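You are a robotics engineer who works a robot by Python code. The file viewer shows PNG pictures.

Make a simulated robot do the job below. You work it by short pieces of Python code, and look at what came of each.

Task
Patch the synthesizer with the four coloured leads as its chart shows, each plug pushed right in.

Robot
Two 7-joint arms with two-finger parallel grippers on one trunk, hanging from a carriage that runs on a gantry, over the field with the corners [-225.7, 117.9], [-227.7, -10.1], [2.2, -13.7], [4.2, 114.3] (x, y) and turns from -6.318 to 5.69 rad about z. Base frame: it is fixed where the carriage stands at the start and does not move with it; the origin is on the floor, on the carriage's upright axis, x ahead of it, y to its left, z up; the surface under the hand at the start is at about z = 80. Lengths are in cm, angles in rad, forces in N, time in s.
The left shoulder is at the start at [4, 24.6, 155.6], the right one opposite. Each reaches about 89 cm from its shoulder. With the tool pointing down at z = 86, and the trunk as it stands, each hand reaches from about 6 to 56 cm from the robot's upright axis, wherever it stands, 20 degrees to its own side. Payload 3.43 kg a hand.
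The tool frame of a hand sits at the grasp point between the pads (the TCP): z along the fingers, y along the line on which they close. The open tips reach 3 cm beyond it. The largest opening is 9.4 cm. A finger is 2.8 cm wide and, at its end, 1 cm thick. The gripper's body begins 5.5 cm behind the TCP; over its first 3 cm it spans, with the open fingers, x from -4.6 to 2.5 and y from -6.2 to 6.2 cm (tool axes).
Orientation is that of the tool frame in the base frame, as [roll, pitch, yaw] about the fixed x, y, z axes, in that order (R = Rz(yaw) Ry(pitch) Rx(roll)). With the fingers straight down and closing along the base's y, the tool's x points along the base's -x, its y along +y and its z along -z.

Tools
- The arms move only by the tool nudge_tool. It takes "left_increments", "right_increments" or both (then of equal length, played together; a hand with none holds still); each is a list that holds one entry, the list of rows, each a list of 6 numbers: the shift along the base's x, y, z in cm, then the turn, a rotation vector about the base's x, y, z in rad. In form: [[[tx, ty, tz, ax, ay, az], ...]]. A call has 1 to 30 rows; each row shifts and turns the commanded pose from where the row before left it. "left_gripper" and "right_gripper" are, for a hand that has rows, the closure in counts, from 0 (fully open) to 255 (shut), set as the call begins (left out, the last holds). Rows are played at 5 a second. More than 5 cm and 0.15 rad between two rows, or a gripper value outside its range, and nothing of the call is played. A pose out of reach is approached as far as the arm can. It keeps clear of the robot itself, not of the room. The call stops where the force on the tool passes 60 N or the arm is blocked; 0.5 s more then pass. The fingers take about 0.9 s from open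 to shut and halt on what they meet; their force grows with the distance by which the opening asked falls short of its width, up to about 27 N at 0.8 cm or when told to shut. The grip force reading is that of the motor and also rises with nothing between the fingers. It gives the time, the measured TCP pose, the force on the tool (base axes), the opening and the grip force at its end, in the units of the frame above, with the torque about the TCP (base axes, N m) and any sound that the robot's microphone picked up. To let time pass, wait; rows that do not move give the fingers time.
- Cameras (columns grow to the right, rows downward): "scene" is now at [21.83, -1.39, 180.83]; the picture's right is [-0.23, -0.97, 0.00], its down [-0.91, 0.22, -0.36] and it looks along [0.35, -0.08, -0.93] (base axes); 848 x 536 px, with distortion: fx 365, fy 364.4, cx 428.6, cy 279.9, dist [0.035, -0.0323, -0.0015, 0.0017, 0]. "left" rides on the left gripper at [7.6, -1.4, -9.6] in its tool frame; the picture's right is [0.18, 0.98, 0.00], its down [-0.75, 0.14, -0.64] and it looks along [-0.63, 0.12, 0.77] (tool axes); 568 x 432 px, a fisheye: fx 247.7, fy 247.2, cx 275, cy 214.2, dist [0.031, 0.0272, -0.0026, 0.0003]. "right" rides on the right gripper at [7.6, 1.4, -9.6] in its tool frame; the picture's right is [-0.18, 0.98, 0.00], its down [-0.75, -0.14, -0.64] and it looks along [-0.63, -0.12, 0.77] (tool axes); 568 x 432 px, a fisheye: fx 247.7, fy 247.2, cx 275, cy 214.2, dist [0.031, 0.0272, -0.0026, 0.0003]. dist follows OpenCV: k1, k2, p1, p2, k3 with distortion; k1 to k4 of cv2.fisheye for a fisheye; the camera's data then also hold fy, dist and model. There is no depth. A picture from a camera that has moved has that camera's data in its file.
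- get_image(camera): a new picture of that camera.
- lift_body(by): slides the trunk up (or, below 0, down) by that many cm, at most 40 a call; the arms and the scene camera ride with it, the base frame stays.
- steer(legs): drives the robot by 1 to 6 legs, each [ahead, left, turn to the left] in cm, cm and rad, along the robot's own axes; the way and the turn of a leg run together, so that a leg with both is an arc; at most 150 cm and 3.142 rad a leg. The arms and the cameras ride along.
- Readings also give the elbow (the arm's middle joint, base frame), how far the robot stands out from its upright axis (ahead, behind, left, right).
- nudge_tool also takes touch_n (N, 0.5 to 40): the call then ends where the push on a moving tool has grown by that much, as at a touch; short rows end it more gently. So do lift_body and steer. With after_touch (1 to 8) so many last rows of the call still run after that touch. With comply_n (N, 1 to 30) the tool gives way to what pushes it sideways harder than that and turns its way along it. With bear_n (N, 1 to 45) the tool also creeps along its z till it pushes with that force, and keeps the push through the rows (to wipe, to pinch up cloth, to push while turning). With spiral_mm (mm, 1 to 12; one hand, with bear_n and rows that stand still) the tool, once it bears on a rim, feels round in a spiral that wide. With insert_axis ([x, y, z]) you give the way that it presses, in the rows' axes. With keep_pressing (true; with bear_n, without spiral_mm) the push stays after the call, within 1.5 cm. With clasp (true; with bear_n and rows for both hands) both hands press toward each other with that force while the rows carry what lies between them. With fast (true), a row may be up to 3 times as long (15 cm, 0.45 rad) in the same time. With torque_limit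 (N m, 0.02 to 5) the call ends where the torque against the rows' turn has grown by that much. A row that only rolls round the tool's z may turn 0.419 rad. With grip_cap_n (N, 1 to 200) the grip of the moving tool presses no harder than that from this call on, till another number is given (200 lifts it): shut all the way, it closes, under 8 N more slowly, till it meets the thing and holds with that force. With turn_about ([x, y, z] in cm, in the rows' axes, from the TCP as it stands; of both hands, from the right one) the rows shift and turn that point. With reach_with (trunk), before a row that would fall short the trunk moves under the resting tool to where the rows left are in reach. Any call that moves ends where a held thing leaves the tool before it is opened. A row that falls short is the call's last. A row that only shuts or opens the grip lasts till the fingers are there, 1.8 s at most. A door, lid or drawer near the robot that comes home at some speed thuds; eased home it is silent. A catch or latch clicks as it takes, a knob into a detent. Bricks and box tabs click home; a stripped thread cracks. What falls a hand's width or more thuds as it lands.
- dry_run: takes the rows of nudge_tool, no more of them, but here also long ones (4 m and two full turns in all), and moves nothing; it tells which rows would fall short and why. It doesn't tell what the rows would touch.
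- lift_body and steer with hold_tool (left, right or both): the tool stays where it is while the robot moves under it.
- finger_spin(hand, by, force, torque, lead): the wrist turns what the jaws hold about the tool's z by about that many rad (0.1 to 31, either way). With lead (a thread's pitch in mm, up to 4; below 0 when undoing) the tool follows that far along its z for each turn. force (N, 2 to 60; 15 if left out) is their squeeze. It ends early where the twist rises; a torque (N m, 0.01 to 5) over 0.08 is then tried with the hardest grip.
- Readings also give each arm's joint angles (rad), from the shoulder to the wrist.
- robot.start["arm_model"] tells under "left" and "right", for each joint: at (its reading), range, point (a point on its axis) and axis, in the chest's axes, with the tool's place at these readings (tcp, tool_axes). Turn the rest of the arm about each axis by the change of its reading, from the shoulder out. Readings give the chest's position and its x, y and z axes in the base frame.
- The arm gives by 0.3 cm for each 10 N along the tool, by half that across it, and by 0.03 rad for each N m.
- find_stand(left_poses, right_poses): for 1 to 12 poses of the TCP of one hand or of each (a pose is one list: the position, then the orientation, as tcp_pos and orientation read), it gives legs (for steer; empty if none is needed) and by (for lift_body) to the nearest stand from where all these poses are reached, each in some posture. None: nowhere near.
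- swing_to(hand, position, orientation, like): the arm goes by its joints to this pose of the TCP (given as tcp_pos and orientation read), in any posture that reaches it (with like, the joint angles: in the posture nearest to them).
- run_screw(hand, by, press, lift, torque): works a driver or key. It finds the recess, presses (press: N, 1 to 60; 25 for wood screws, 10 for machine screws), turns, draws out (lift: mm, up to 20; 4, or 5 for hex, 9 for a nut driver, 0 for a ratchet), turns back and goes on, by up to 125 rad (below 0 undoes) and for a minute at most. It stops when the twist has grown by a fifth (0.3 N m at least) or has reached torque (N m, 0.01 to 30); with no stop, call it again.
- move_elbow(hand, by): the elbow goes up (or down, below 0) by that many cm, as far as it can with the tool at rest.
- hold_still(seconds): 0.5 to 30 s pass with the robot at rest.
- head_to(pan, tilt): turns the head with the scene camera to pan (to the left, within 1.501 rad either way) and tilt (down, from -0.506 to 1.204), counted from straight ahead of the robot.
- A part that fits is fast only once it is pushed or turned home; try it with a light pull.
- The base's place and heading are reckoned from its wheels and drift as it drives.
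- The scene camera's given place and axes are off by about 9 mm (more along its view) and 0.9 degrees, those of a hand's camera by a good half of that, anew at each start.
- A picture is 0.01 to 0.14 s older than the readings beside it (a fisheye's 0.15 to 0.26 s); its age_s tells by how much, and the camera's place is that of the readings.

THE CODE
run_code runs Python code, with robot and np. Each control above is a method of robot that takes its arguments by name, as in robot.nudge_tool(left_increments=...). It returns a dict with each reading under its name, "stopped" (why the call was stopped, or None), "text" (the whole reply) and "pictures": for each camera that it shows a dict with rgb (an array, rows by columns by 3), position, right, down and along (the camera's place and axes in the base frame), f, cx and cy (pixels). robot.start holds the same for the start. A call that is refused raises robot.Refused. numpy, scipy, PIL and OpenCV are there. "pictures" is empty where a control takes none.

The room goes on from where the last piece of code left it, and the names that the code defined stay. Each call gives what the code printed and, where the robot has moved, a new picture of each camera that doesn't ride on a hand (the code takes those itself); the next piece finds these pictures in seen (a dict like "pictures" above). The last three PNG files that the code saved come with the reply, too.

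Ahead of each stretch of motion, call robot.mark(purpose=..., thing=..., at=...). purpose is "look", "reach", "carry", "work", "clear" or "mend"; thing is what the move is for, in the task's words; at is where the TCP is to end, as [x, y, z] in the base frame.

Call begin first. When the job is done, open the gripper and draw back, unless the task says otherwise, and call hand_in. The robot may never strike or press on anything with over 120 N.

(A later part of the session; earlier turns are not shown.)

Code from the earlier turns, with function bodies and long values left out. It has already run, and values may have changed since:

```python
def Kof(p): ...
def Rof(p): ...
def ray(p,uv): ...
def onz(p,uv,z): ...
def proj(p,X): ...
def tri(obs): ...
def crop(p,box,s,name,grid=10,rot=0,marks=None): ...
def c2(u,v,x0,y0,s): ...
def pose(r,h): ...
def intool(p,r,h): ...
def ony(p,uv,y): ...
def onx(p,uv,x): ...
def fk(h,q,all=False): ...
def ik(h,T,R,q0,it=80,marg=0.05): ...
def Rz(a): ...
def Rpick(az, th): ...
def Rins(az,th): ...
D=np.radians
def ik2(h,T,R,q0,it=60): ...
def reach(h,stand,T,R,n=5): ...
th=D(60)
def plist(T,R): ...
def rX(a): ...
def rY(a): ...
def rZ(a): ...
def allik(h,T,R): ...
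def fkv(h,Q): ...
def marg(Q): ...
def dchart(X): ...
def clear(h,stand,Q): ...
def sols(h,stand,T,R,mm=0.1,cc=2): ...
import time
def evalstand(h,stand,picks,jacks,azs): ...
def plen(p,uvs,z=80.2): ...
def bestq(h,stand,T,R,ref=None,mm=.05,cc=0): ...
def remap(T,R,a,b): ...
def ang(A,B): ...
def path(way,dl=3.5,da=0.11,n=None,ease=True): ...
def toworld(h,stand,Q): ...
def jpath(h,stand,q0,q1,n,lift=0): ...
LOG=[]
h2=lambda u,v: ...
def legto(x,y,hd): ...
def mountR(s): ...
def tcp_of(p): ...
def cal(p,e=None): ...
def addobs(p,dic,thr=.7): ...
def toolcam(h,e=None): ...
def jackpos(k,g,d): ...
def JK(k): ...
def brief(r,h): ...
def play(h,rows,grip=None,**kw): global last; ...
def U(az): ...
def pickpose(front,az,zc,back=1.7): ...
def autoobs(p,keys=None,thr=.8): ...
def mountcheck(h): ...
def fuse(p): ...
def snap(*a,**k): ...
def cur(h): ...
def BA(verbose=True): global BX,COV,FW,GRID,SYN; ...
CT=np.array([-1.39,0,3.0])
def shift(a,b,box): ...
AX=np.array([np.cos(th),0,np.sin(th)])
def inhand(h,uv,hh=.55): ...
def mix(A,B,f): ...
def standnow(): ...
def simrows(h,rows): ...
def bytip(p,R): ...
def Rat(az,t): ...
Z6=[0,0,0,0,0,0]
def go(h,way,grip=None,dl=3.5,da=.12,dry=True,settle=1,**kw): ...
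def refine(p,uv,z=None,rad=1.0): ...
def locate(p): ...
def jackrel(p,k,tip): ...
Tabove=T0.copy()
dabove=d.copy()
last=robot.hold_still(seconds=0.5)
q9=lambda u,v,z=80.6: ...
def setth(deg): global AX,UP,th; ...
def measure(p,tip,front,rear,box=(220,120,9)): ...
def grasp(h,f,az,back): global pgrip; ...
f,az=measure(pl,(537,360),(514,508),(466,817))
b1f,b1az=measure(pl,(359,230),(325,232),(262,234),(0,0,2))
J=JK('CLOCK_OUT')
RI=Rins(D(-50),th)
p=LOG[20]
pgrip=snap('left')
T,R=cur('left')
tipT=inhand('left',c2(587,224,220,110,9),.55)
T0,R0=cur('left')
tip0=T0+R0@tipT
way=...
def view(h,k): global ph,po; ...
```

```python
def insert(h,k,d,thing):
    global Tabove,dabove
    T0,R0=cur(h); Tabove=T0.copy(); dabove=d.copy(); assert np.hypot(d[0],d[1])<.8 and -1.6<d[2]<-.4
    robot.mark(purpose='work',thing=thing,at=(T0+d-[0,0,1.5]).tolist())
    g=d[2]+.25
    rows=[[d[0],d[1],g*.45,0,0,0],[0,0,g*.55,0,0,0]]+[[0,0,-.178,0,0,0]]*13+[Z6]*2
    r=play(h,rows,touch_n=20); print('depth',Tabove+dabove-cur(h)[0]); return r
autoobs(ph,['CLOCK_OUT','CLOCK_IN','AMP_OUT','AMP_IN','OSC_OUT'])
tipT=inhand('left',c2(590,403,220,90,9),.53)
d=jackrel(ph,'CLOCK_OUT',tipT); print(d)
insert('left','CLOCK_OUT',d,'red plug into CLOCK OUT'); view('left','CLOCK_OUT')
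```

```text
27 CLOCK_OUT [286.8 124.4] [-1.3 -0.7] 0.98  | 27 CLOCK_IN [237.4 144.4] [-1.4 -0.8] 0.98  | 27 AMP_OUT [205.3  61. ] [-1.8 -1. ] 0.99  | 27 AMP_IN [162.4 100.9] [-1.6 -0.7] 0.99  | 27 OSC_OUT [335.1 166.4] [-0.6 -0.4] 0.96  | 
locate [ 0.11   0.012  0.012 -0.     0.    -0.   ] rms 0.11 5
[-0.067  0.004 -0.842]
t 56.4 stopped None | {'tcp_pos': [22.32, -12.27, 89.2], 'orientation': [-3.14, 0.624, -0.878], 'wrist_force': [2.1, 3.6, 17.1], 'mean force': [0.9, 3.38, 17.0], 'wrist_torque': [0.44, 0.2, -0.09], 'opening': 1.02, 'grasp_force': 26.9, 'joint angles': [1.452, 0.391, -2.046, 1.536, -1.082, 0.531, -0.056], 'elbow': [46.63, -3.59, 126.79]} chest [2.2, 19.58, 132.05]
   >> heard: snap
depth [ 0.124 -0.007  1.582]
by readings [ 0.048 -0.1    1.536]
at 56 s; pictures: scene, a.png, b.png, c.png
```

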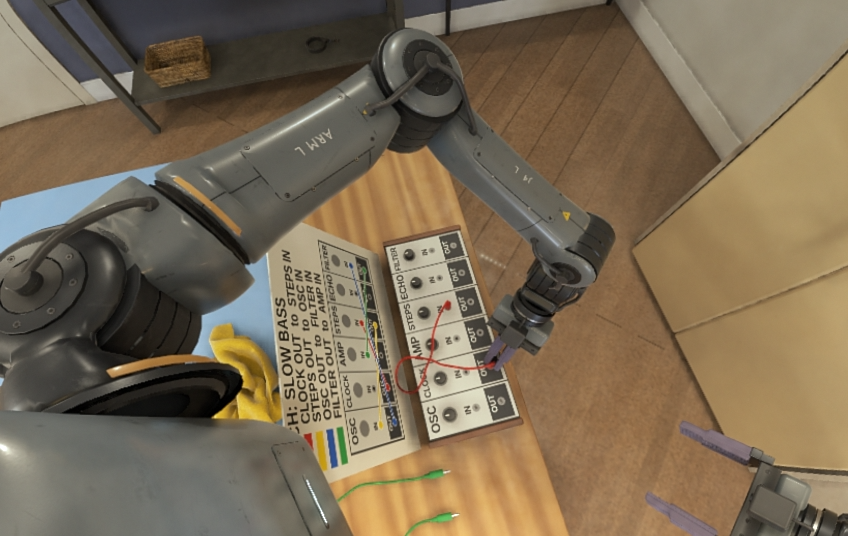

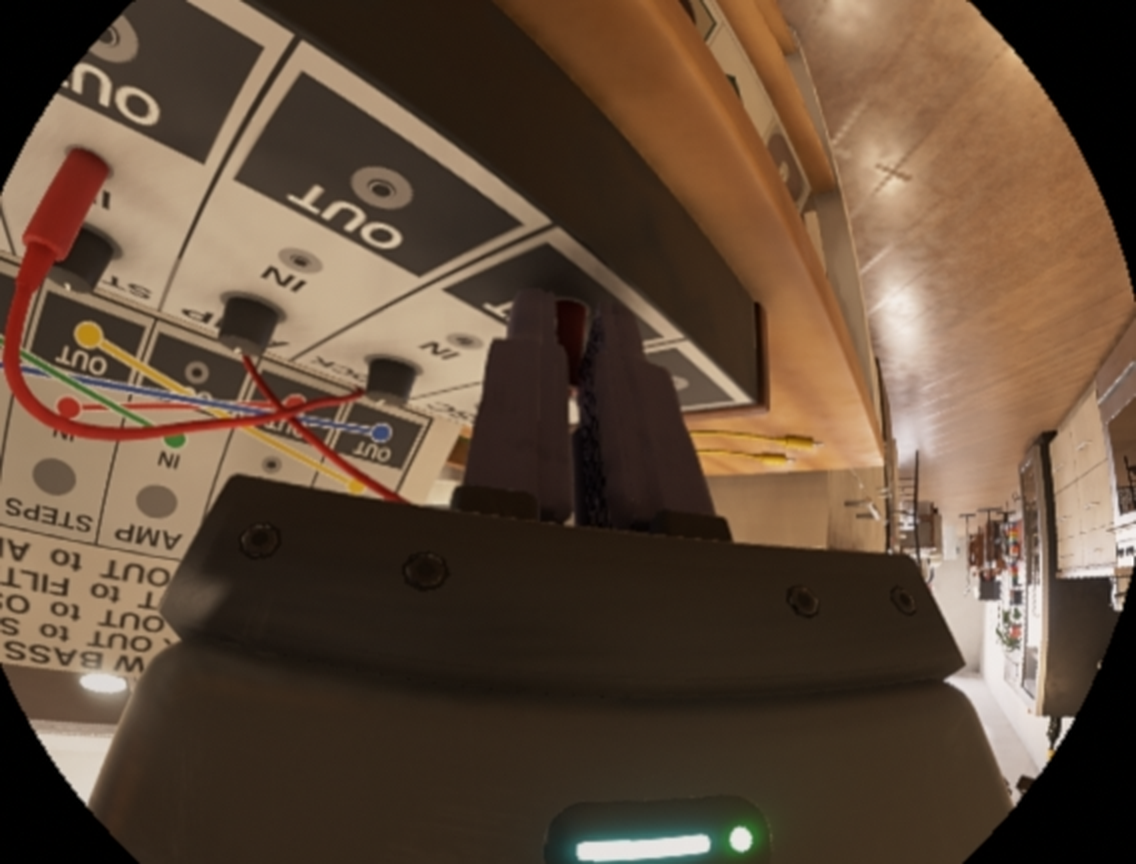

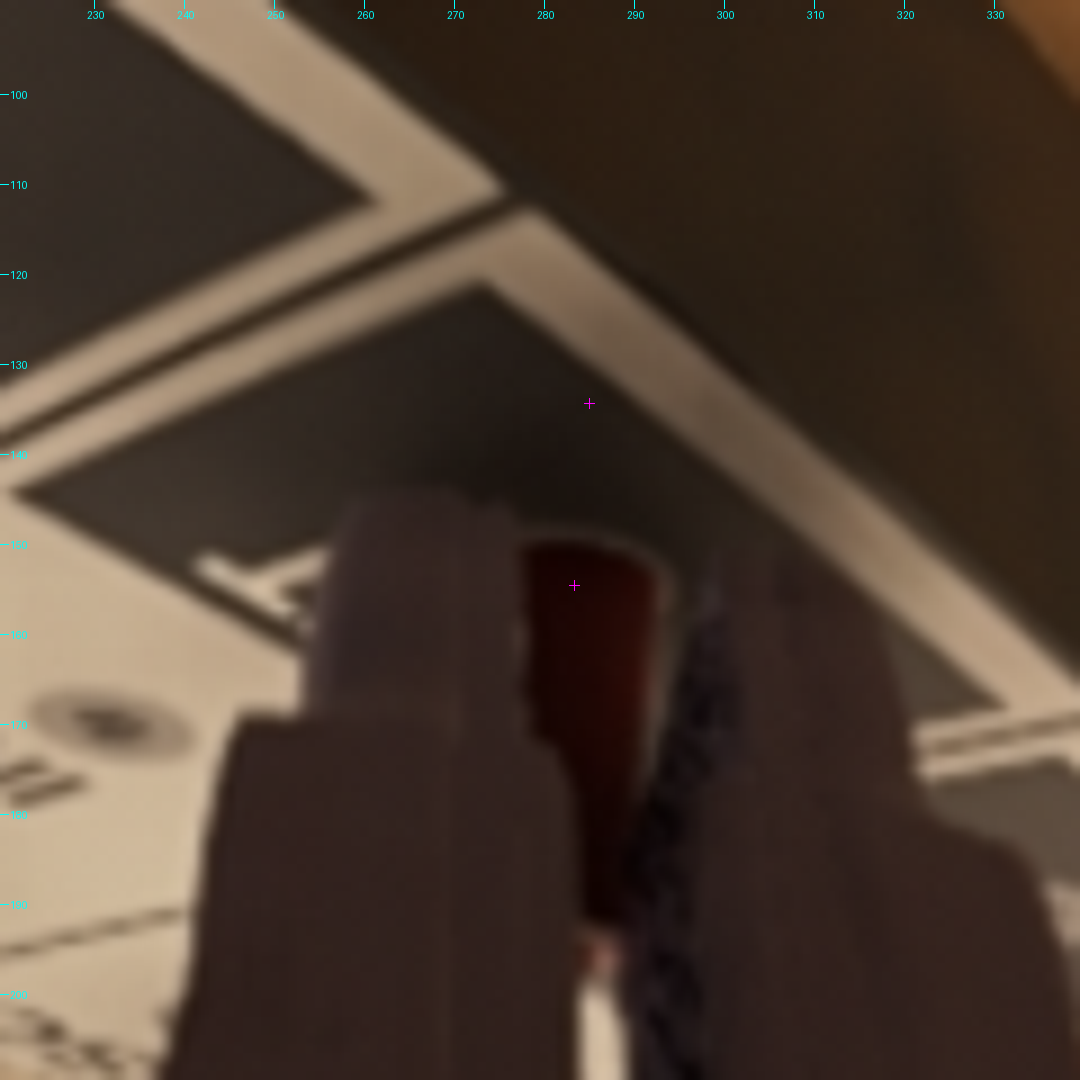

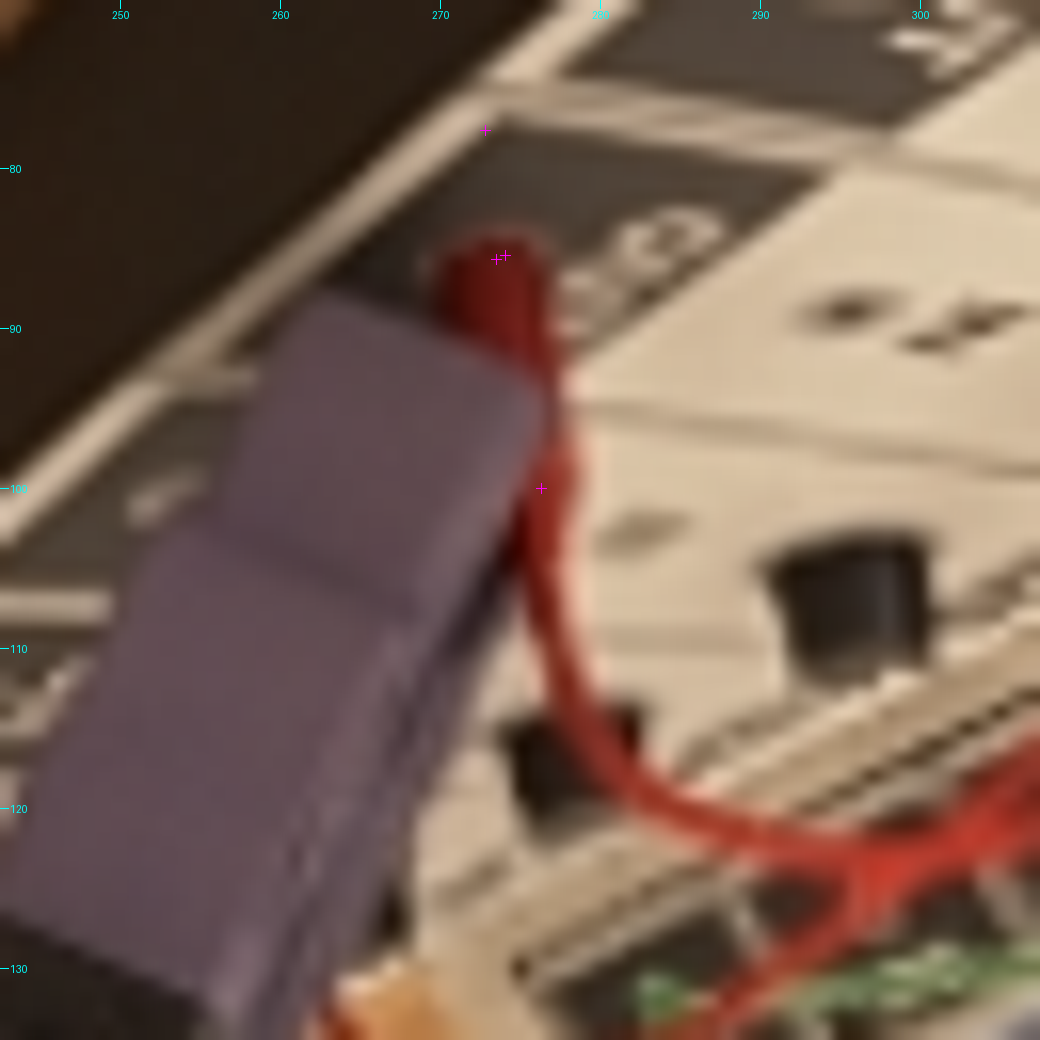

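```python
def pull(h,by=.68):
    Tin=cur(h)[0]; play(h,[[0,0,by*.6,0,0,0],[0,0,by*.4,0,0,0],Z6,Z6,Z6]); print('moved',cur(h)[0]-Tin)
pull('left')
ps=snap('scene'); crop(ps,(320,420,540,536),6,'a.png'); crop(LOG[5],(330,420,550,536),6,'b.png'); crop(LOG[4],(440,150,568,290),8,'c.png')
```

```text
t 57.4 stopped None | {'tcp_pos': [22.3, -12.22, 89.24], 'orientation': [-3.141, 0.607, -0.874], 'wrist_force': [0.2, 1.5, -3.4], 'mean force': [0.92, 1.14, -2.48], 'wrist_torque': [0.0, -0.05, -0.02], 'opening': 1.03, 'grasp_force': 26.7, 'joint angles': [1.456, 0.398, -2.042, 1.552, -1.08, 0.51, -0.044], 'elbow': [46.52, -3.44, 126.99]} chest [2.16, 19.61, 132.04]
moved [ 0.001 -0.021  0.049]
at 57 s; pictures: scene, a.png, b.png, c.png
```

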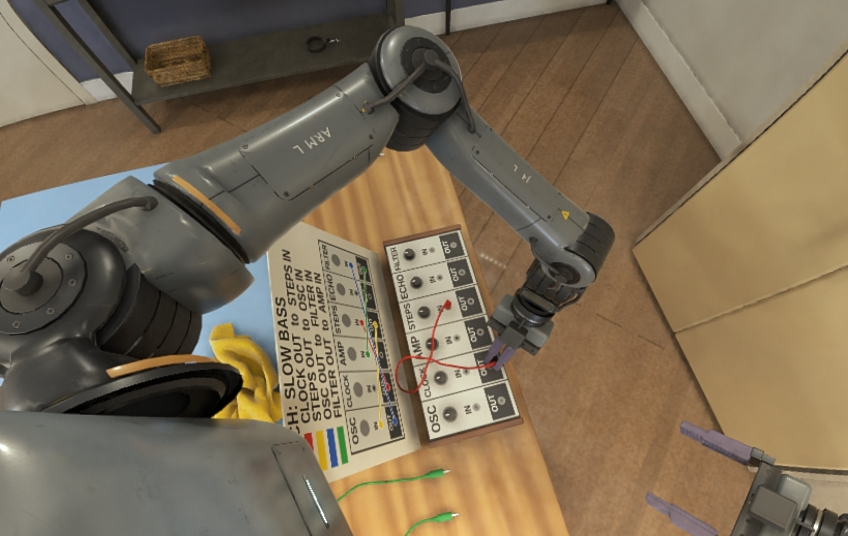

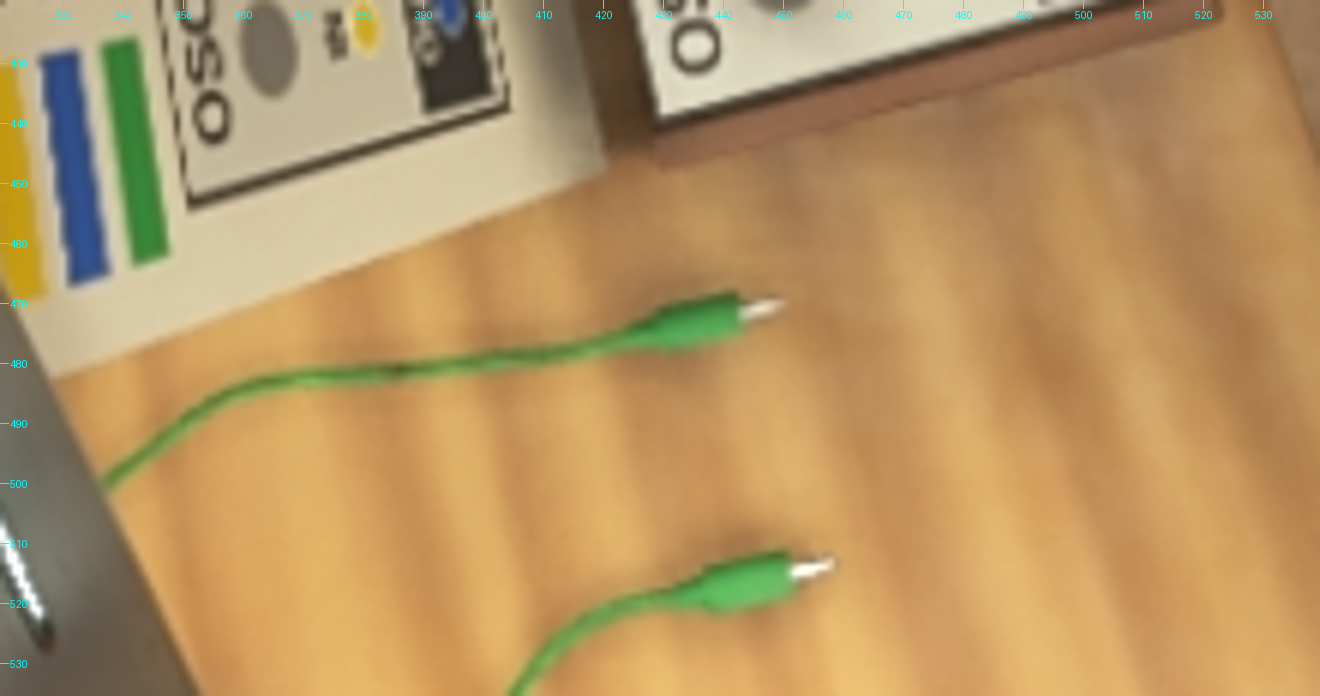

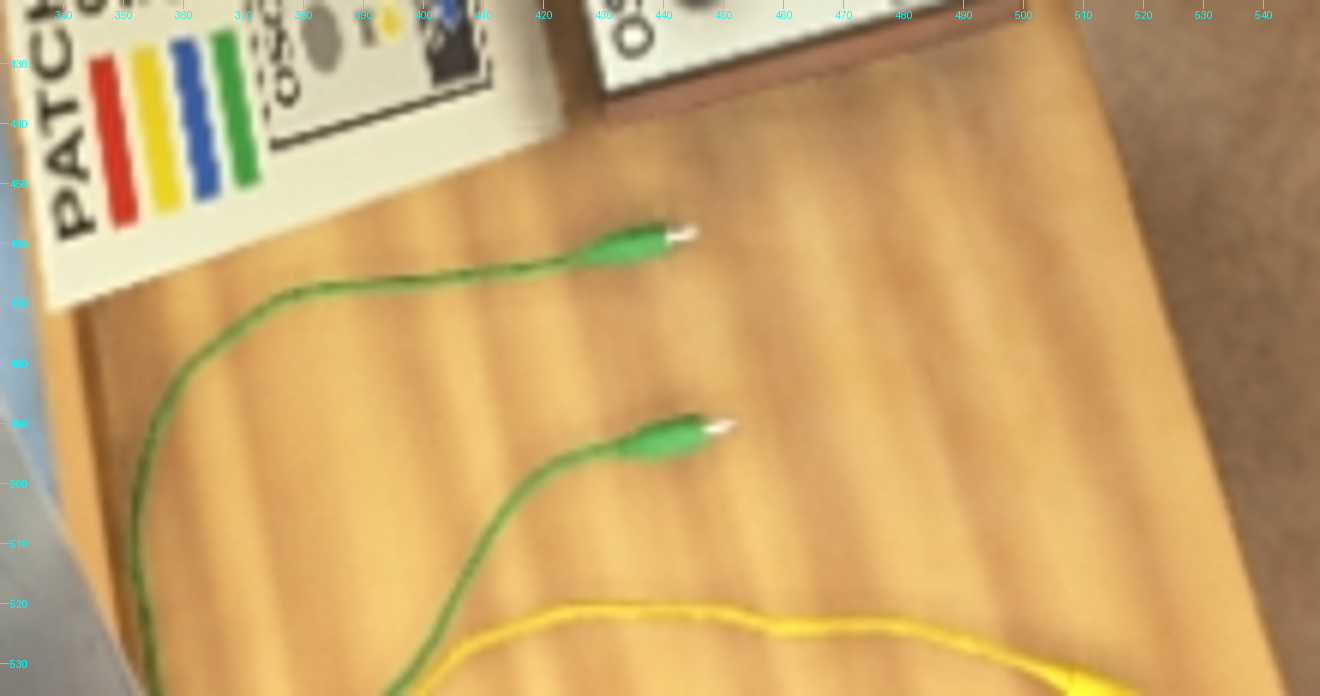

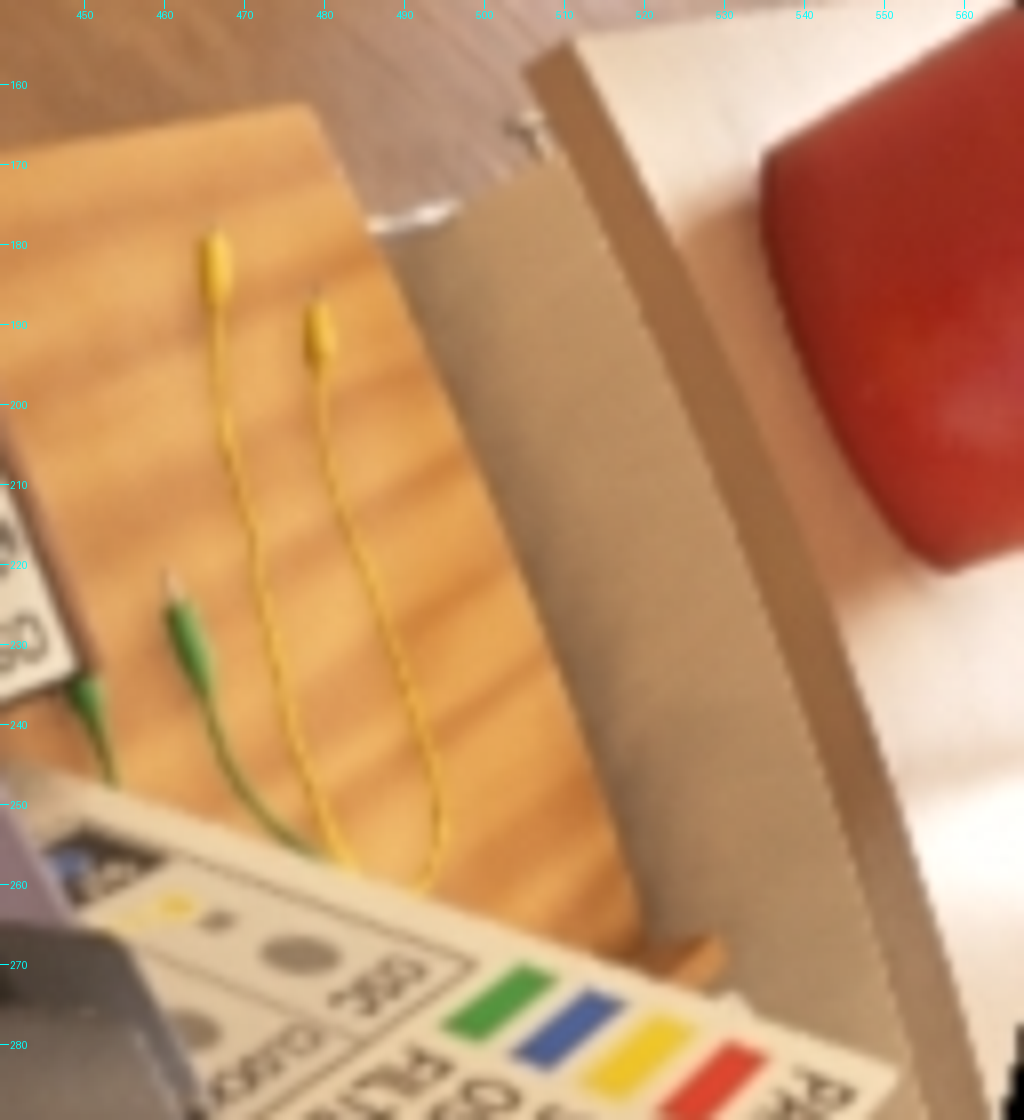

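```python
g1f,g1az=measure(ps,(785,303),(741,313),(660,330),(320,420,6)); g2f,g2az=measure(ps,(836,563),(790,573),(705,592),(320,420,6))
y1f,y1az=measure(LOG[4],(215,215),(216,234),(217,285),(440,150,8)); y2f,y2az=measure(LOG[4],(317,285),(318,306),(321,357),(440,150,8))
sc=cal(ps); print('chart bottom left',onz(sc,c2(607,170,320,420,6),80.3),'synth left',onz(sc,c2(660,168,320,420,6),85.7),onz(sc,c2(1222,20,320,420,6),85.7),'chart top left',onz(cal(LOG[5]),c2(50,312,330,420,6),106.7))
l4=cal(LOG[4]); l27=cal(LOG[27]); l7=cal(LOG[7])
print('y1',tri([(l27,h2(811,423)),(l4,c2(216,234,440,150,8)),(cal(LOG[1]),h2(1014,592))]),'y2',tri([(l27,h2(784,441)),(l4,c2(318,306,440,150,8)),(cal(LOG[1]),h2(1018,637))]))
print('y1 relief',onz(cal(LOG[5]),c2(1070,680,330,420,6),80.6),onz(cal(LOG[5]),c2(1000,655,330,420,6),80.5))
print('counter corner',[onz(l4,c2(570,38,440,150,8),z) for z in (88,90,92)])
print('green loop',onz(cal(LOG[5]),[c2(*u,330,420,6) for u in [(300,292),(185,375),(135,520),(152,690),(390,692),(450,600),(530,480)]],80.2))
setth(60); st=standnow()
tt={'g1':pickpose(g1f,g1az,80,1.9),'g2':pickpose(g2f,g2az,80,1.9),'y1':pickpose(y1f,y1az,80,1.9),'y2':pickpose(y2f,y2az,80,1.9),'y2r':pickpose([-22,-3],D(-160),80,1.9),'b1':pickpose(b1f,b1az,80,1.9)}
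for k,azs in dict(OSC_IN=[180,-135,-90,-45],OSC_OUT=[-135,-90],AMP_IN=[-120,-90,-70],STEPS_OUT=[-150,-120,-40],FILTER_OUT=[-170,-150,-20]).items():
    for a in azs: tt[k+str(a)]=bytip(JK(k)-[0,0,1.5],Rins(D(a),th))
for z in [132,138,144,152]:
    for h in ['left','right']:
        s=st[:3]+(z,); o={}
        for k,v in tt.items():
            q=bestq(h,s,*v,cc=-2)
            if q is not None: o[k]=(round(float(marg(q)),2),round(float(clear(h,s,q[None])[0]),1))
        print(z,h,o)
```

```text
front [ 5.242  3.182 80.61 ] az -94.0 barrel 2.53 pin 1.38
front [-1.69   3.662 80.61 ] az -94.1 barrel 2.56 pin 1.39
front [-15.452  -9.948  80.61 ] az -128.9 barrel 2.76 pin 1.03
front [-20.753  -5.644  80.61 ] az -128.1 barrel 2.72 pin 1.16
chart bottom left [10.136  6.167 80.3  ] synth left [10.055  4.416 85.7  ] [  9.642 -12.86   85.7  ] chart top left [ 10.381  21.254 106.7  ]
y1 (array([-14.686,  -9.849,  80.918]), [0.28, 0.14, 0.16]) y2 (array([-20.443,  -5.617,  80.749]), [0.31, 0.03, 0.28])
y1 relief [-13.198  -7.624  80.6  ] [-11.778  -5.329  80.5  ]
counter corner [array([-43.67 , -13.064,  88.   ]), array([-38.47 , -12.337,  90.   ]), array([-33.27, -11.61,  92.  ])]
green loop [[ 7.196 17.976 80.2  ]
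 [ 5.488 23.065 80.2  ]
 [ 1.061 25.937 80.2  ]
 [-4.665 26.364 80.2  ]
 [-7.057 17.552 80.2  ]
 [-4.717 14.614 80.2  ]
 [-1.602 10.604 80.2  ]]
132 left {'g1': (0.18, 4.2), 'g2': (0.22, 4.5), 'y1': (0.19, 0.7), 'y2': (0.3, 3.3), 'y2r': (0.4, 2.8), 'OSC_IN-135': (0.13, 7.7), 'OSC_IN-90': (0.36, 11.5), 'OSC_IN-45': (0.52, 16.2), 'OSC_OUT-135': (0.09, 7.1), 'OSC_OUT-90': (0.33, 10.4), 'AMP_IN-120': (0.22, 12.9), 'AMP_IN-90': (0.3, 15.1), 'AMP_IN-70': (0.34, 17.0), 'STEPS_OUT-150': (0.18, 12.8), 'STEPS_OUT-120': (0.2, 13.5), 'STEPS_OUT-40': (0.41, 19.2), 'FILTER_OUT-170': (0.14, 17.4), 'FILTER_OUT-150': (0.16, 16.6), 'FILTER_OUT-20': (0.38, 18.1)}
132 right {'g2': (0.05, 4.5), 'y2': (0.12, 1.9), 'OSC_IN180': (0.36, 10.2), 'OSC_IN-135': (0.54, 16.5), 'OSC_IN-90': (0.51, 12.7), 'OSC_IN-45': (0.16, 8.0), 'OSC_OUT-135': (0.59, 16.8), 'OSC_OUT-90': (0.49, 12.8), 'AMP_IN-120': (0.41, 10.5), 'AMP_IN-90': (0.15, 7.0), 'STEPS_OUT-150': (0.39, 9.8), 'STEPS_OUT-120': (0.17, 7.4)}
138 left {'g1': (0.2, 4.2), 'g2': (0.23, 5.8), 'y1': (0.06, 0.4), 'y2': (0.24, 1.3), 'y2r': (0.37, 2.7), 'OSC_IN-135': (0.11, 7.2), 'OSC_IN-90': (0.33, 10.9), 'OSC_IN-45': (0.52, 15.5), 'OSC_OUT-135': (0.06, 6.4), 'OSC_OUT-90': (0.29, 9.6), 'AMP_IN-120': (0.23, 12.4), 'AMP_IN-90': (0.29, 14.4), 'AMP_IN-70': (0.37, 16.2), 'STEPS_OUT-150': (0.18, 12.4), 'STEPS_OUT-120': (0.19, 13.1), 'STEPS_OUT-40': (0.45, 18.5), 'FILTER_OUT-170': (0.21, 16.9), 'FILTER_OUT-150': (0.18, 16.0), 'FILTER_OUT-20': (0.45, 19.9)}
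138 right {'g1': (0.15, 1.8), 'g2': (0.18, 5.7), 'y1': (0.15, 2.1), 'y2': (0.25, 3.9), 'OSC_IN180': (0.5, 9.4), 'OSC_IN-135': (0.53, 15.7), 'OSC_IN-90': (0.49, 11.9), 'OSC_IN-45': (0.13, 7.0), 'OSC_OUT-135': (0.54, 16.0), 'OSC_OUT-90': (0.48, 12.0), 'AMP_IN-120': (0.38, 9.3), 'AMP_IN-90': (0.06, 5.6), 'STEPS_OUT-150': (0.35, 8.5), 'STEPS_OUT-120': (0.08, 6.0)}
144 left {'g1': (0.27, 4.2), 'g2': (0.26, 5.4), 'y1': (0.08, 0.4), 'y2': (0.18, -1.9), 'y2r': (0.3, 2.6), 'OSC_IN180': (0.07, 2.6), 'OSC_IN-135': (0.1, 6.2), 'OSC_IN-90': (0.32, 9.7), 'OSC_IN-45': (0.52, 14.6), 'OSC_OUT-90': (0.23, 8.2), 'AMP_IN-120': (0.24, 11.5), 'AMP_IN-90': (0.3, 13.5), 'AMP_IN-70': (0.39, 15.2), 'STEPS_OUT-150': (0.2, 11.7), 'STEPS_OUT-120': (0.2, 12.1), 'STEPS_OUT-40': (0.47, 17.3), 'FILTER_OUT-170': (0.27, 16.3), 'FILTER_OUT-150': (0.23, 15.2), 'FILTER_OUT-20': (0.48, 19.0)}
144 right {'g1': (0.12, -1.8), 'g2': (0.25, 3.6), 'y1': (0.16, 2.0), 'y2': (0.25, 4.3), 'OSC_IN180': (0.51, 9.6), 'OSC_IN-135': (0.56, 14.7), 'OSC_IN-90': (0.45, 10.8), 'OSC_IN-45': (0.07, 5.1), 'OSC_OUT-135': (0.53, 14.8), 'OSC_OUT-90': (0.43, 10.6), 'AMP_IN-120': (0.31, 7.5), 'STEPS_OUT-150': (0.28, 6.8)}
152 left {'g1': (0.44, 4.1), 'g2': (0.25, 2.4), 'y1': (0.13, -1.0), 'y2r': (0.12, -1.4), 'OSC_IN180': (0.3, 7.8), 'OSC_IN-135': (0.21, 4.9), 'OSC_IN-90': (0.24, 6.9), 'OSC_IN-45': (0.53, 12.5), 'OSC_OUT-135': (0.23, 2.4), 'OSC_OUT-90': (0.17, 4.7), 'AMP_IN-120': (0.24, 9.4), 'AMP_IN-90': (0.3, 11.1), 'AMP_IN-70': (0.38, 12.9), 'STEPS_OUT-150': (0.39, 8.8), 'STEPS_OUT-120': (0.35, 8.9), 'STEPS_OUT-40': (0.48, 14.4), 'FILTER_OUT-170': (0.6, 6.5), 'FILTER_OUT-150': (0.55, 8.8), 'FILTER_OUT-20': (0.46, 12.8)}
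152 right {'g1': (0.06, 0.6), 'g2': (0.18, 2.5), 'y1': (0.28, 6.2), 'y2': (0.22, 6.2), 'y2r': (0.17, 6.2), 'OSC_IN180': (0.53, 10.0), 'OSC_IN-135': (0.52, 12.5), 'OSC_IN-90': (0.35, 7.9), 'OSC_IN-45': (0.07, 1.5), 'OSC_OUT-135': (0.51, 12.4), 'OSC_OUT-90': (0.26, 7.2), 'AMP_IN-120': (0.12, 4.6), 'STEPS_OUT-150': (0.05, 3.5)}
at 57 s; pictures: none, as the robot has not moved
```

```python
CB=np.array([10.2,5.9,80.]); CU=np.array([0,15.1,26.7]); CL=np.linalg.norm(CU); CU=CU/CL
def dbox(X,lo,hi): return np.linalg.norm(np.maximum(np.maximum(np.array(lo)-X,X-np.array(hi)),0),axis=-1)
def droom(w):
    pot=np.hypot(np.maximum(np.hypot(w[...,0]+56,w[...,1]-8)-13,0),np.maximum(w[...,2]-115,0))
    return np.min([dchart(w),dbox(w,[-30,-17,0],[92,28,80]),dbox(w,[9.7,-13.5,0],[52,4.5,86]),dbox(w,[-30,25,0],[92,28.5,84]),dbox(w,[-300,-13,0],[-33,100,92]),pot],0)
def clear(h,stand,Q):
    x,y,hd,z=stand; p,_=fkv(h,Q); t=np.linspace(0,1,6)[None,:,None]
    pts=np.concatenate([p[:,0:1]+(0.5+t/2)*(p[:,1:2]-p[:,0:1]),p[:,1:2]+t*(p[:,2:3]-p[:,1:2])],1)
    w=pts@Rz(hd).T+[x,y,z]; c=(droom(w)-6).min(1)
    dd=np.maximum(np.abs(pts-[1,0,0])-[10,15,21],0); cs=(np.linalg.norm(dd,axis=-1)-5).min(1)
    return np.minimum(c,cs+2)
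setth(58)
PK={'g1':pickpose(g1f,D(-82),80,1.9),'g2':pickpose(g2f,g2az,80,1.9),'g2r':pickpose([-10,5],D(170),80,1.9),'y1':pickpose([-14.8,-9.9],D(-125),80,1.9),'y2r':pickpose([-22,-4],D(-155),80,1.9)}
JA=dict(OSC_IN=[180,-150,-120,-90],AMP_IN=[-110,-90,-70],STEPS_OUT=[-140,-110,-80,-50,-20],FILTER_OUT=[-160,-130,-100,-70,-40,-10])
def ev(h,stand,pairs):
    out=[]
    for pk,jk in pairs:
        Qp=sols(h,stand,*PK[pk],mm=.1)
        if not len(Qp): return None
        best=None
        for a in JA[jk]:
            Qj=sols(h,stand,*bytip(JK(jk),Rins(D(a),th)),mm=.1)
            if not len(Qj): continue
            dd=np.linalg.norm((Qp[:,None]-Qj[None])*[1,1,1,1,.7,.7,.5],axis=-1)+0.15/np.minimum(marg(Qp),.4)[:,None]+0.15/np.minimum(marg(Qj),.4)[None]
            i,j=np.unravel_index(dd.argmin(),dd.shape)
            if best is None or dd.min()<best[0]: best=(round(float(dd.min()),1),a,round(float(marg(Qp[i])),2),round(float(marg(Qj[j])),2))
        if best is None: return None
        out.append(best)
    return out
t0=time.time(); RES={}
for name,pairs in dict(yellow=[('y1','OSC_IN'),('y2r','STEPS_OUT')],green=[('g1','AMP_IN'),('g2r','FILTER_OUT')]).items():
    res=[]
    for h in ['left','right']:
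        for hd in range(-270,90,20):
            for x in [2,-10,-22]:
                for y in [-12,4,20,36]:
                    for z in [132,141,150]:
                        e=ev(h,(x,y,D(hd),z),pairs)
                        if e: res.append((round(sum(a[0] for a in e),1),h,x,y,hd,z,e))
    res.sort(); RES[name]=res; print(name,len(res))
    for h in ['left','right']:
        for r_ in [a for a in res if a[1]==h][:8]: print(r_)
dy={a[1:6]:a for a in RES['yellow']}
for a in sorted([(a[0]+dy[a[1:6]][0],a[1:6],dy[a[1:6]][6],a[6]) for a in RES['green'] if a[1:6] in dy])[:15]: print(a)
print(time.time()-t0)
```

```text
yellow 320
(4.2, 'left', -22, -12, -10, 150, [(2.2, -150, 0.4, 0.4), (2.0, -140, 0.4, 0.4)])
(4.2, 'left', -22, 4, -30, 150, [(2.2, -150, 0.4, 0.33), (2.0, -140, 0.43, 0.4)])
(4.2, 'left', -22, 36, -150, 150, [(2.3, -90, 0.46, 0.42), (1.9, -140, 0.56, 0.62)])
(4.3, 'left', -22, 20, -70, 150, [(2.3, 180, 0.35, 0.4), (2.0, -140, 0.45, 0.4)])
(4.3, 'left', -10, -12, 10, 150, [(2.2, -150, 0.4, 0.4), (2.1, -140, 0.4, 0.29)])
(4.3, 'left', -10, 36, -170, 150, [(2.4, -150, 0.42, 0.39), (1.9, -140, 0.4, 0.42)])
(4.3, 'left', 2, 36, -190, 150, [(2.2, 180, 0.36, 0.36), (2.1, -140, 0.35, 0.39)])
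(4.4, 'left', -22, -12, -30, 150, [(2.4, -150, 0.4, 0.4), (2.0, -140, 0.46, 0.4)])
(3.9, 'right', 2, 36, -10, 150, [(2.0, 180, 0.44, 0.6), (1.9, -140, 0.45, 0.43)])
(4.0, 'right', -22, 36, 10, 150, [(2.1, 180, 0.31, 0.4), (1.9, -140, 0.35, 0.63)])
(4.1, 'right', -10, 36, 10, 150, [(2.2, 180, 0.42, 0.39), (1.9, -140, 0.4, 0.4)])
(4.1, 'right', 2, 20, 10, 150, [(2.1, 180, 0.34, 0.4), (2.0, -140, 0.4, 0.41)])
(4.1, 'right', 2, 36, -30, 150, [(2.0, 180, 0.37, 0.68), (2.1, -140, 0.34, 0.38)])
(4.2, 'right', -22, 36, 30, 150, [(2.2, 180, 0.43, 0.32), (2.0, -140, 0.43, 0.59)])
(4.2, 'right', -10, -12, -190, 150, [(2.2, -150, 0.39, 0.4), (2.0, -140, 0.4, 0.4)])
(4.2, 'right', -10, 20, 30, 150, [(2.2, 180, 0.33, 0.39), (2.0, -140, 0.37, 0.42)])
green 185
(4.5, 'left', -22, -12, -30, 150, [(2.7, -110, 0.4, 0.3), (1.8, -160, 0.38, 0.4)])
(4.6, 'left', -22, -12, -50, 150, [(2.8, -110, 0.39, 0.3), (1.8, -160, 0.42, 0.4)])
(4.7, 'left', -22, 4, -50, 150, [(2.9, -110, 0.4, 0.22), (1.8, -160, 0.4, 0.4)])
(4.7, 'left', -22, 20, -130, 150, [(2.9, -70, 0.29, 0.42), (1.8, -160, 0.4, 0.75)])
(4.7, 'left', -22, 36, -130, 150, [(2.9, -110, 0.39, 0.36), (1.8, -160, 0.66, 0.52)])
(4.7, 'left', -10, -12, -10, 150, [(2.9, -110, 0.4, 0.24), (1.8, -160, 0.4, 0.4)])
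(4.7, 'left', -10, 36, -150, 150, [(3.0, -110, 0.27, 0.4), (1.7, -160, 0.4, 0.51)])
(4.8, 'left', -10, 36, -170, 150, [(3.0, -110, 0.19, 0.42), (1.8, -160, 0.4, 0.36)])
(4.6, 'right', -22, 36, 30, 150, [(2.9, -110, 0.24, 0.8), (1.7, -160, 0.43, 0.64)])
(4.6, 'right', -10, 36, 50, 150, [(2.8, -110, 0.3, 0.36), (1.8, -160, 0.4, 0.54)])
(4.7, 'right', -22, 36, 50, 150, [(2.9, -110, 0.32, 0.4), (1.8, -160, 0.4, 0.5)])
(4.7, 'right', -10, 36, -10, 150, [(2.9, -110, 0.19, 0.67), (1.8, -160, 0.3, 0.56)])
(4.7, 'right', -10, 36, 30, 150, [(3.0, -110, 0.2, 0.82), (1.7, -160, 0.45, 0.55)])
(4.8, 'right', -10, 36, 10, 150, [(3.1, -110, 0.17, 1.14), (1.7, -160, 0.5, 0.71)])
(4.9, 'right', 2, 36, -30, 150, [(2.9, -110, 0.19, 0.73), (2.0, -160, 0.21, 0.45)])
(5.0, 'right', -22, 20, 10, 150, [(3.3, -90, 0.13, 0.41), (1.7, -160, 0.42, 0.51)])
(8.8, ('right', -22, 36, 30, 150), [(2.2, 180, 0.43, 0.32), (2.0, -140, 0.43, 0.59)], [(2.9, -110, 0.24, 0.8), (1.7, -160, 0.43, 0.64)])
(8.899999999999999, ('right', -10, 36, 10, 150), [(2.2, 180, 0.42, 0.39), (1.9, -140, 0.4, 0.4)], [(3.1, -110, 0.17, 1.14), (1.7, -160, 0.5, 0.71)])
(8.9, ('left', -22, -12, -30, 150), [(2.4, -150, 0.4, 0.4), (2.0, -140, 0.46, 0.4)], [(2.7, -110, 0.4, 0.3), (1.8, -160, 0.38, 0.4)])
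(8.9, ('right', -10, 36, -10, 150), [(2.1, 180, 0.32, 0.65), (2.1, -140, 0.25, 0.63)], [(2.9, -110, 0.19, 0.67), (1.8, -160, 0.3, 0.56)])
(8.9, ('right', 2, 36, -10, 150), [(2.0, 180, 0.44, 0.6), (1.9, -140, 0.45, 0.43)], [(3.3, -110, 0.14, 0.96), (1.7, -160, 0.42, 0.66)])
(9.0, ('right', 2, 36, -30, 150), [(2.0, 180, 0.37, 0.68), (2.1, -140, 0.34, 0.38)], [(2.9, -110, 0.19, 0.73), (2.0, -160, 0.21, 0.45)])
(9.1, ('left', -22, -12, -50, 150), [(2.5, 180, 0.4, 0.4), (2.0, -140, 0.52, 0.4)], [(2.8, -110, 0.39, 0.3), (1.8, -160, 0.42, 0.4)])
(9.1, ('left', -10, 36, -170, 150), [(2.4, -150, 0.42, 0.39), (1.9, -140, 0.4, 0.42)], [(3.0, -110, 0.19, 0.42), (1.8, -160, 0.4, 0.36)])
(9.100000000000001, ('left', -22, 4, -50, 150), [(2.4, -150, 0.4, 0.27), (2.0, -140, 0.5, 0.4)], [(2.9, -110, 0.4, 0.22), (1.8, -160, 0.4, 0.4)])
(9.100000000000001, ('left', -10, 36, -150, 150), [(2.4, -90, 0.45, 0.76), (2.0, -140, 0.6, 0.67)], [(3.0, -110, 0.27, 0.4), (1.7, -160, 0.4, 0.51)])
(9.2, ('left', -22, 36, -130, 150), [(2.4, 180, 0.56, 0.39), (2.1, -140, 0.4, 0.41)], [(2.9, -110, 0.39, 0.36), (1.8, -160, 0.66, 0.52)])
(9.2, ('left', -10, -12, -10, 150), [(2.5, -150, 0.4, 0.32), (2.0, -140, 0.5, 0.4)], [(2.9, -110, 0.4, 0.24), (1.8, -160, 0.4, 0.4)])
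(9.3, ('left', -22, 20, -130, 150), [(2.5, -90, 0.4, 0.44), (2.1, -140, 0.4, 0.9)], [(2.9, -70, 0.29, 0.42), (1.8, -160, 0.4, 0.75)])
(9.3, ('left', 2, 36, -190, 150), [(2.2, 180, 0.36, 0.36), (2.1, -140, 0.35, 0.39)], [(3.0, -110, 0.18, 0.49), (2.0, -160, 0.39, 0.29)])
(9.3, ('right', -10, 36, 30, 150), [(2.5, -90, 0.47, 0.5), (2.1, -140, 0.35, 0.39)], [(3.0, -110, 0.2, 0.82), (1.7, -160, 0.45, 0.55)])
12.235756397247314
at 57 s; pictures: none, as the robot has not moved
```

```python
setth(59)
T0,R0=cur('left'); T,R=pickpose(b1f,b1az,87.2,2.0)
way=[(T0+[2.2,-2.6,3.5],R0),(np.array([42,-17,98.]),Rat(-68,-15)),(np.array([63,-11,96.]),Rat(-92,20)),(T,R)]
rows=path([cur('left')]+way); s=simrows('left',rows); print(len(rows)); print(s[::3].round(2),s[-1].round(2))
st=standnow(); Q=sols('left',st[:3]+(st[3]-4,),*pickpose(b1f,b1az,80,2.0),0,-10); print(np.c_[Q,clear('left',st[:3]+(st[3]-4,),Q)][np.argsort(np.linalg.norm(Q-s[-1,:7],axis=1))[:30:5]].round(2))
print(robot.dry_run(left_increments=[rows.tolist()])['text'])
assert s[:,8].min()>5 and s[:,7].max()<.01
robot.mark(purpose='clear',thing='red plug in CLOCK OUT',at=way[0][0].tolist())
play('left',[[0,0,-.08,0,0,0],Z6,Z6],grip=165)
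robot.mark(purpose='reach',thing='blue lead, first plug',at=(T-[0,0,7.2]).tolist())
go('left',way,settle=0)
pr=snap('right','a.png')
```

```text
24
[[  1.48   0.4   -2.04   1.54  -1.1    0.53  -0.05   0.    14.43  46.83  -3.69 127.63]
 [  1.63   0.44  -2.09   1.54  -1.17   0.57  -0.2    0.    14.98  48.08  -3.09 132.36]
 [  1.78   0.55  -2.2    1.58  -1.2    0.48  -0.47   0.    16.17  50.98  -0.06 136.53]
 [  1.88   0.75  -2.3    1.66  -1.1    0.28  -0.74   0.    18.11  55.06   5.47 137.99]
 [  1.96   1.03  -2.4    1.74  -0.92   0.08  -1.11   0.    20.75  59.23  14.52 137.13]
 [  2.02   1.34  -2.49   1.71  -0.7    0.05  -1.58   0.    18.84  60.76  24.26 133.97]
 [  1.97   1.54  -2.54   1.51  -0.41   0.33  -1.93   0.    15.01  60.05  30.54 130.75]
 [  1.26   1.39  -2.43   1.02   0.62   0.76  -1.52   0.    13.49  60.3   27.16 127.39]] [  0.42   1.15  -1.47   0.42   0.91   1.12  -1.3    0.     6.21  57.16  25.86 116.88]
[[ 0.39  1.04 -1.29  0.29  0.67  1.25 -1.54 -0.47]
 [ 0.37  1.11 -1.27  0.43  0.55  1.2  -1.65  2.04]
 [ 0.35  1.15 -1.23  0.5   0.45  1.18 -1.75  3.24]
 [ 0.31  1.19 -1.08  0.59  0.16  1.16 -2.    4.66]
 [ 0.3   1.19 -0.96  0.6  -0.14  1.16 -2.25  4.8 ]
 [ 0.37  1.16 -0.91  0.51 -0.42  1.17 -2.5   3.9 ]]
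every row is in reach
t 58.8 stopped None | {'tcp_pos': [22.32, -12.2, 89.34], 'orientation': [3.139, 0.611, -0.878], 'wrist_force': [-0.6, -0.2, 0.5], 'mean force': [-0.29, -0.25, 0.05], 'wrist_torque': [-0.04, -0.02, 0.0], 'opening': 3.33, 'grasp_force': 0.1, 'joint angles': [1.456, 0.4, -2.04, 1.552, -1.08, 0.513, -0.047], 'elbow': [46.75, -3.23, 127.1]} chest [2.15, 19.58, 132.04]
t 64.2 stopped None | {'tcp_pos': [80.71, 3.17, 89.99], 'orientation': [-3.136, -1.029, -1.855], 'wrist_force': [-1.0, -0.1, 0.3], 'wrist_torque': [0.04, 0.0, 0.01], 'opening': 3.33, 'grasp_force': 0.0, 'joint angles': [0.415, 1.187, -1.461, 0.501, 0.846, 1.098, -1.374], 'elbow': [57.6, 26.51, 117.98]} chest [2.16, 19.56, 132.18]
at 64 s; pictures: scene, a.png
```

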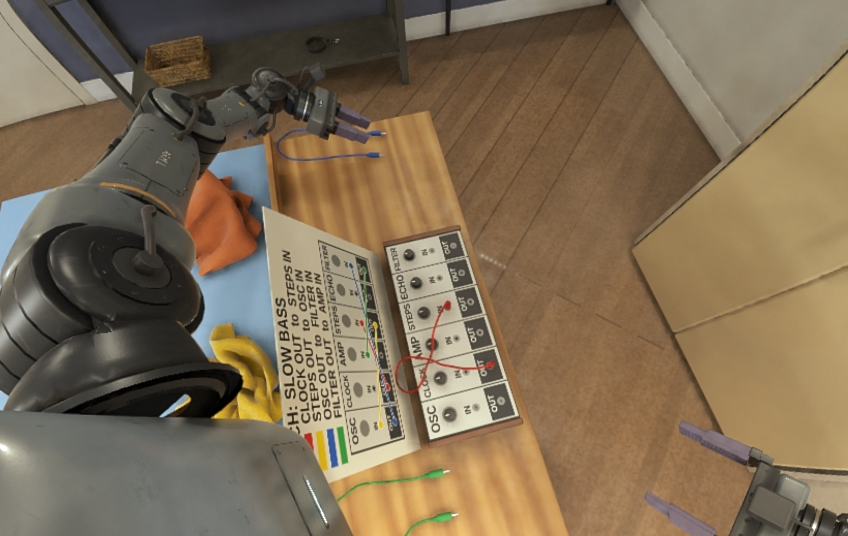

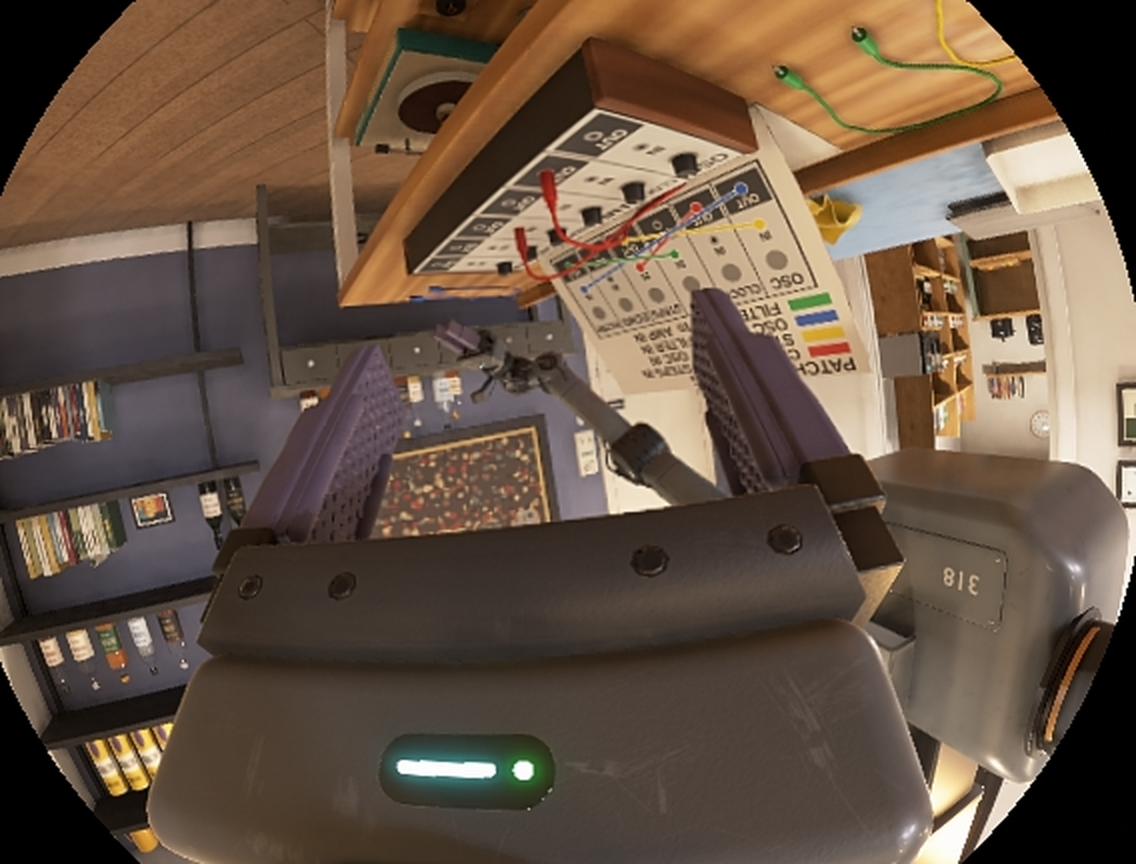

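```python
st=standnow(); q0=np.array(last['left_joint angles'])
for dz in [4,5,5.5]:
    s2=st[:3]+(st[3]-dz,); Rc=Rz(st[2]); q=q0.copy()
    for zc in np.linspace(87.2-dz,79.9,8):
        T,R=pickpose(b1f,b1az,zc,2.0); q,e=ik('left',Rc.T@(T-[s2[0],s2[1],s2[3]]),Rc.T@R,q,marg=.02)
    print(dz,q.round(2),round(e,4),clear('left',s2,q[None]),toworld('left',s2,q)[0][0,1])
Q=sols('left',st,*cur('left'),0,-10); Q=Q[(Q[:,2]<-.7)]; Q=Q[np.argsort(Q[:,4])]; print(np.c_[Q,clear('left',st,Q),toworld('left',st,Q)[0][:,1]][::5].round(2))
```

```text
4 [ 0.39  1.04 -1.28  0.3   0.64  1.25 -1.57] 0.0005 [-0.169] [ 55.767  24.163 110.35 ]
5 [ 0.39  1.08 -1.33  0.36  0.72  1.21 -1.49] 0.0003 [0.594] [ 56.309  24.983 110.32 ]
5.5 [ 0.39  1.11 -1.35  0.39  0.75  1.18 -1.46] 0.0002 [0.813] [ 56.586  25.349 110.352]
[[  0.65   1.09  -1.02   0.24  -1.     1.22  -3.     7.32  57.99  20.81 118.84]
 [  0.54   1.14  -0.87   0.37  -0.96   1.14  -2.95   7.95  58.26  23.1  119.23]
 [  0.14   1.28  -0.71   0.76  -0.3    1.09  -2.35  10.76  58.35  29.58 121.05]
 [  0.16   1.31  -0.86   0.79   0.01   1.09  -2.1   10.97  58.47  29.83 121.52]
 [  0.26   1.31  -1.1    0.76   0.31   1.09  -1.85  10.59  58.53  29.27 121.39]
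 [  0.37   1.27  -1.34   0.67   0.6    1.08  -1.6    9.47  58.35  28.11 120.35]
 [  0.42   1.18  -1.47   0.48   0.87   1.1   -1.35   7.19  57.53  26.43 117.89]
 [  0.43   0.96  -1.31   0.07   0.98   1.35  -1.21   0.32  54.58  21.99 112.58]]
at 64 s; pictures: none, as the robot has not moved
```

```python
last=robot.move_elbow(hand='left',by=3.4); brief(last,'left')
st=standnow(); q=np.array(last['left_joint angles']); s2=st[:3]+(st[3]-4.5,); Rc=Rz(st[2])
for zc in np.linspace(82.7,79.9,8):
    T,R=pickpose(b1f,b1az,zc,2.0); q,e=ik('left',Rc.T@(T-[s2[0],s2[1],s2[3]]),Rc.T@R,q,marg=.02)
print(q.round(2),round(e,4),clear('left',s2,q[None]),toworld('left',s2,q)[0][0,1])
assert clear('left',s2,q[None])[0]>2.5
last=robot.lift_body(by=-4.5); brief(last,'left')
last=robot.hold_still(seconds=.5)
pl=snap('left','a.png'); crop(pl,(220,120,340,240),9,'b.png')
```

```text
t 65.2 stopped None | {'tcp_pos': [80.7, 3.06, 89.83], 'orientation': [-3.135, -1.031, -1.858], 'wrist_force': [0.5, 0.1, -0.3], 'wrist_torque': [0.01, -0.02, -0.03], 'opening': 3.33, 'grasp_force': 0.1, 'joint angles': [0.332, 1.281, -1.255, 0.7, 0.499, 1.086, -1.691], 'elbow': [58.41, 28.46, 120.85]} chest [2.14, 19.57, 132.14]
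[ 0.35  1.16 -1.23  0.53  0.46  1.16 -1.74] 0.0001 [3.351] [ 57.239  26.511 112.8  ]
t 66.4 stopped None | {'tcp_pos': [80.64, 3.15, 85.42], 'orientation': [-3.136, -1.031, -1.856], 'wrist_force': [-0.1, -0.6, -0.2], 'wrist_torque': [0.02, 0.03, 0.03], 'opening': 3.33, 'grasp_force': 0.1, 'joint angles': [0.328, 1.286, -1.244, 0.709, 0.482, 1.084, -1.707], 'elbow': [58.41, 28.45, 116.19]} chest [1.96, 19.65, 127.64]
at 67 s; pictures: scene, a.png, b.png
```

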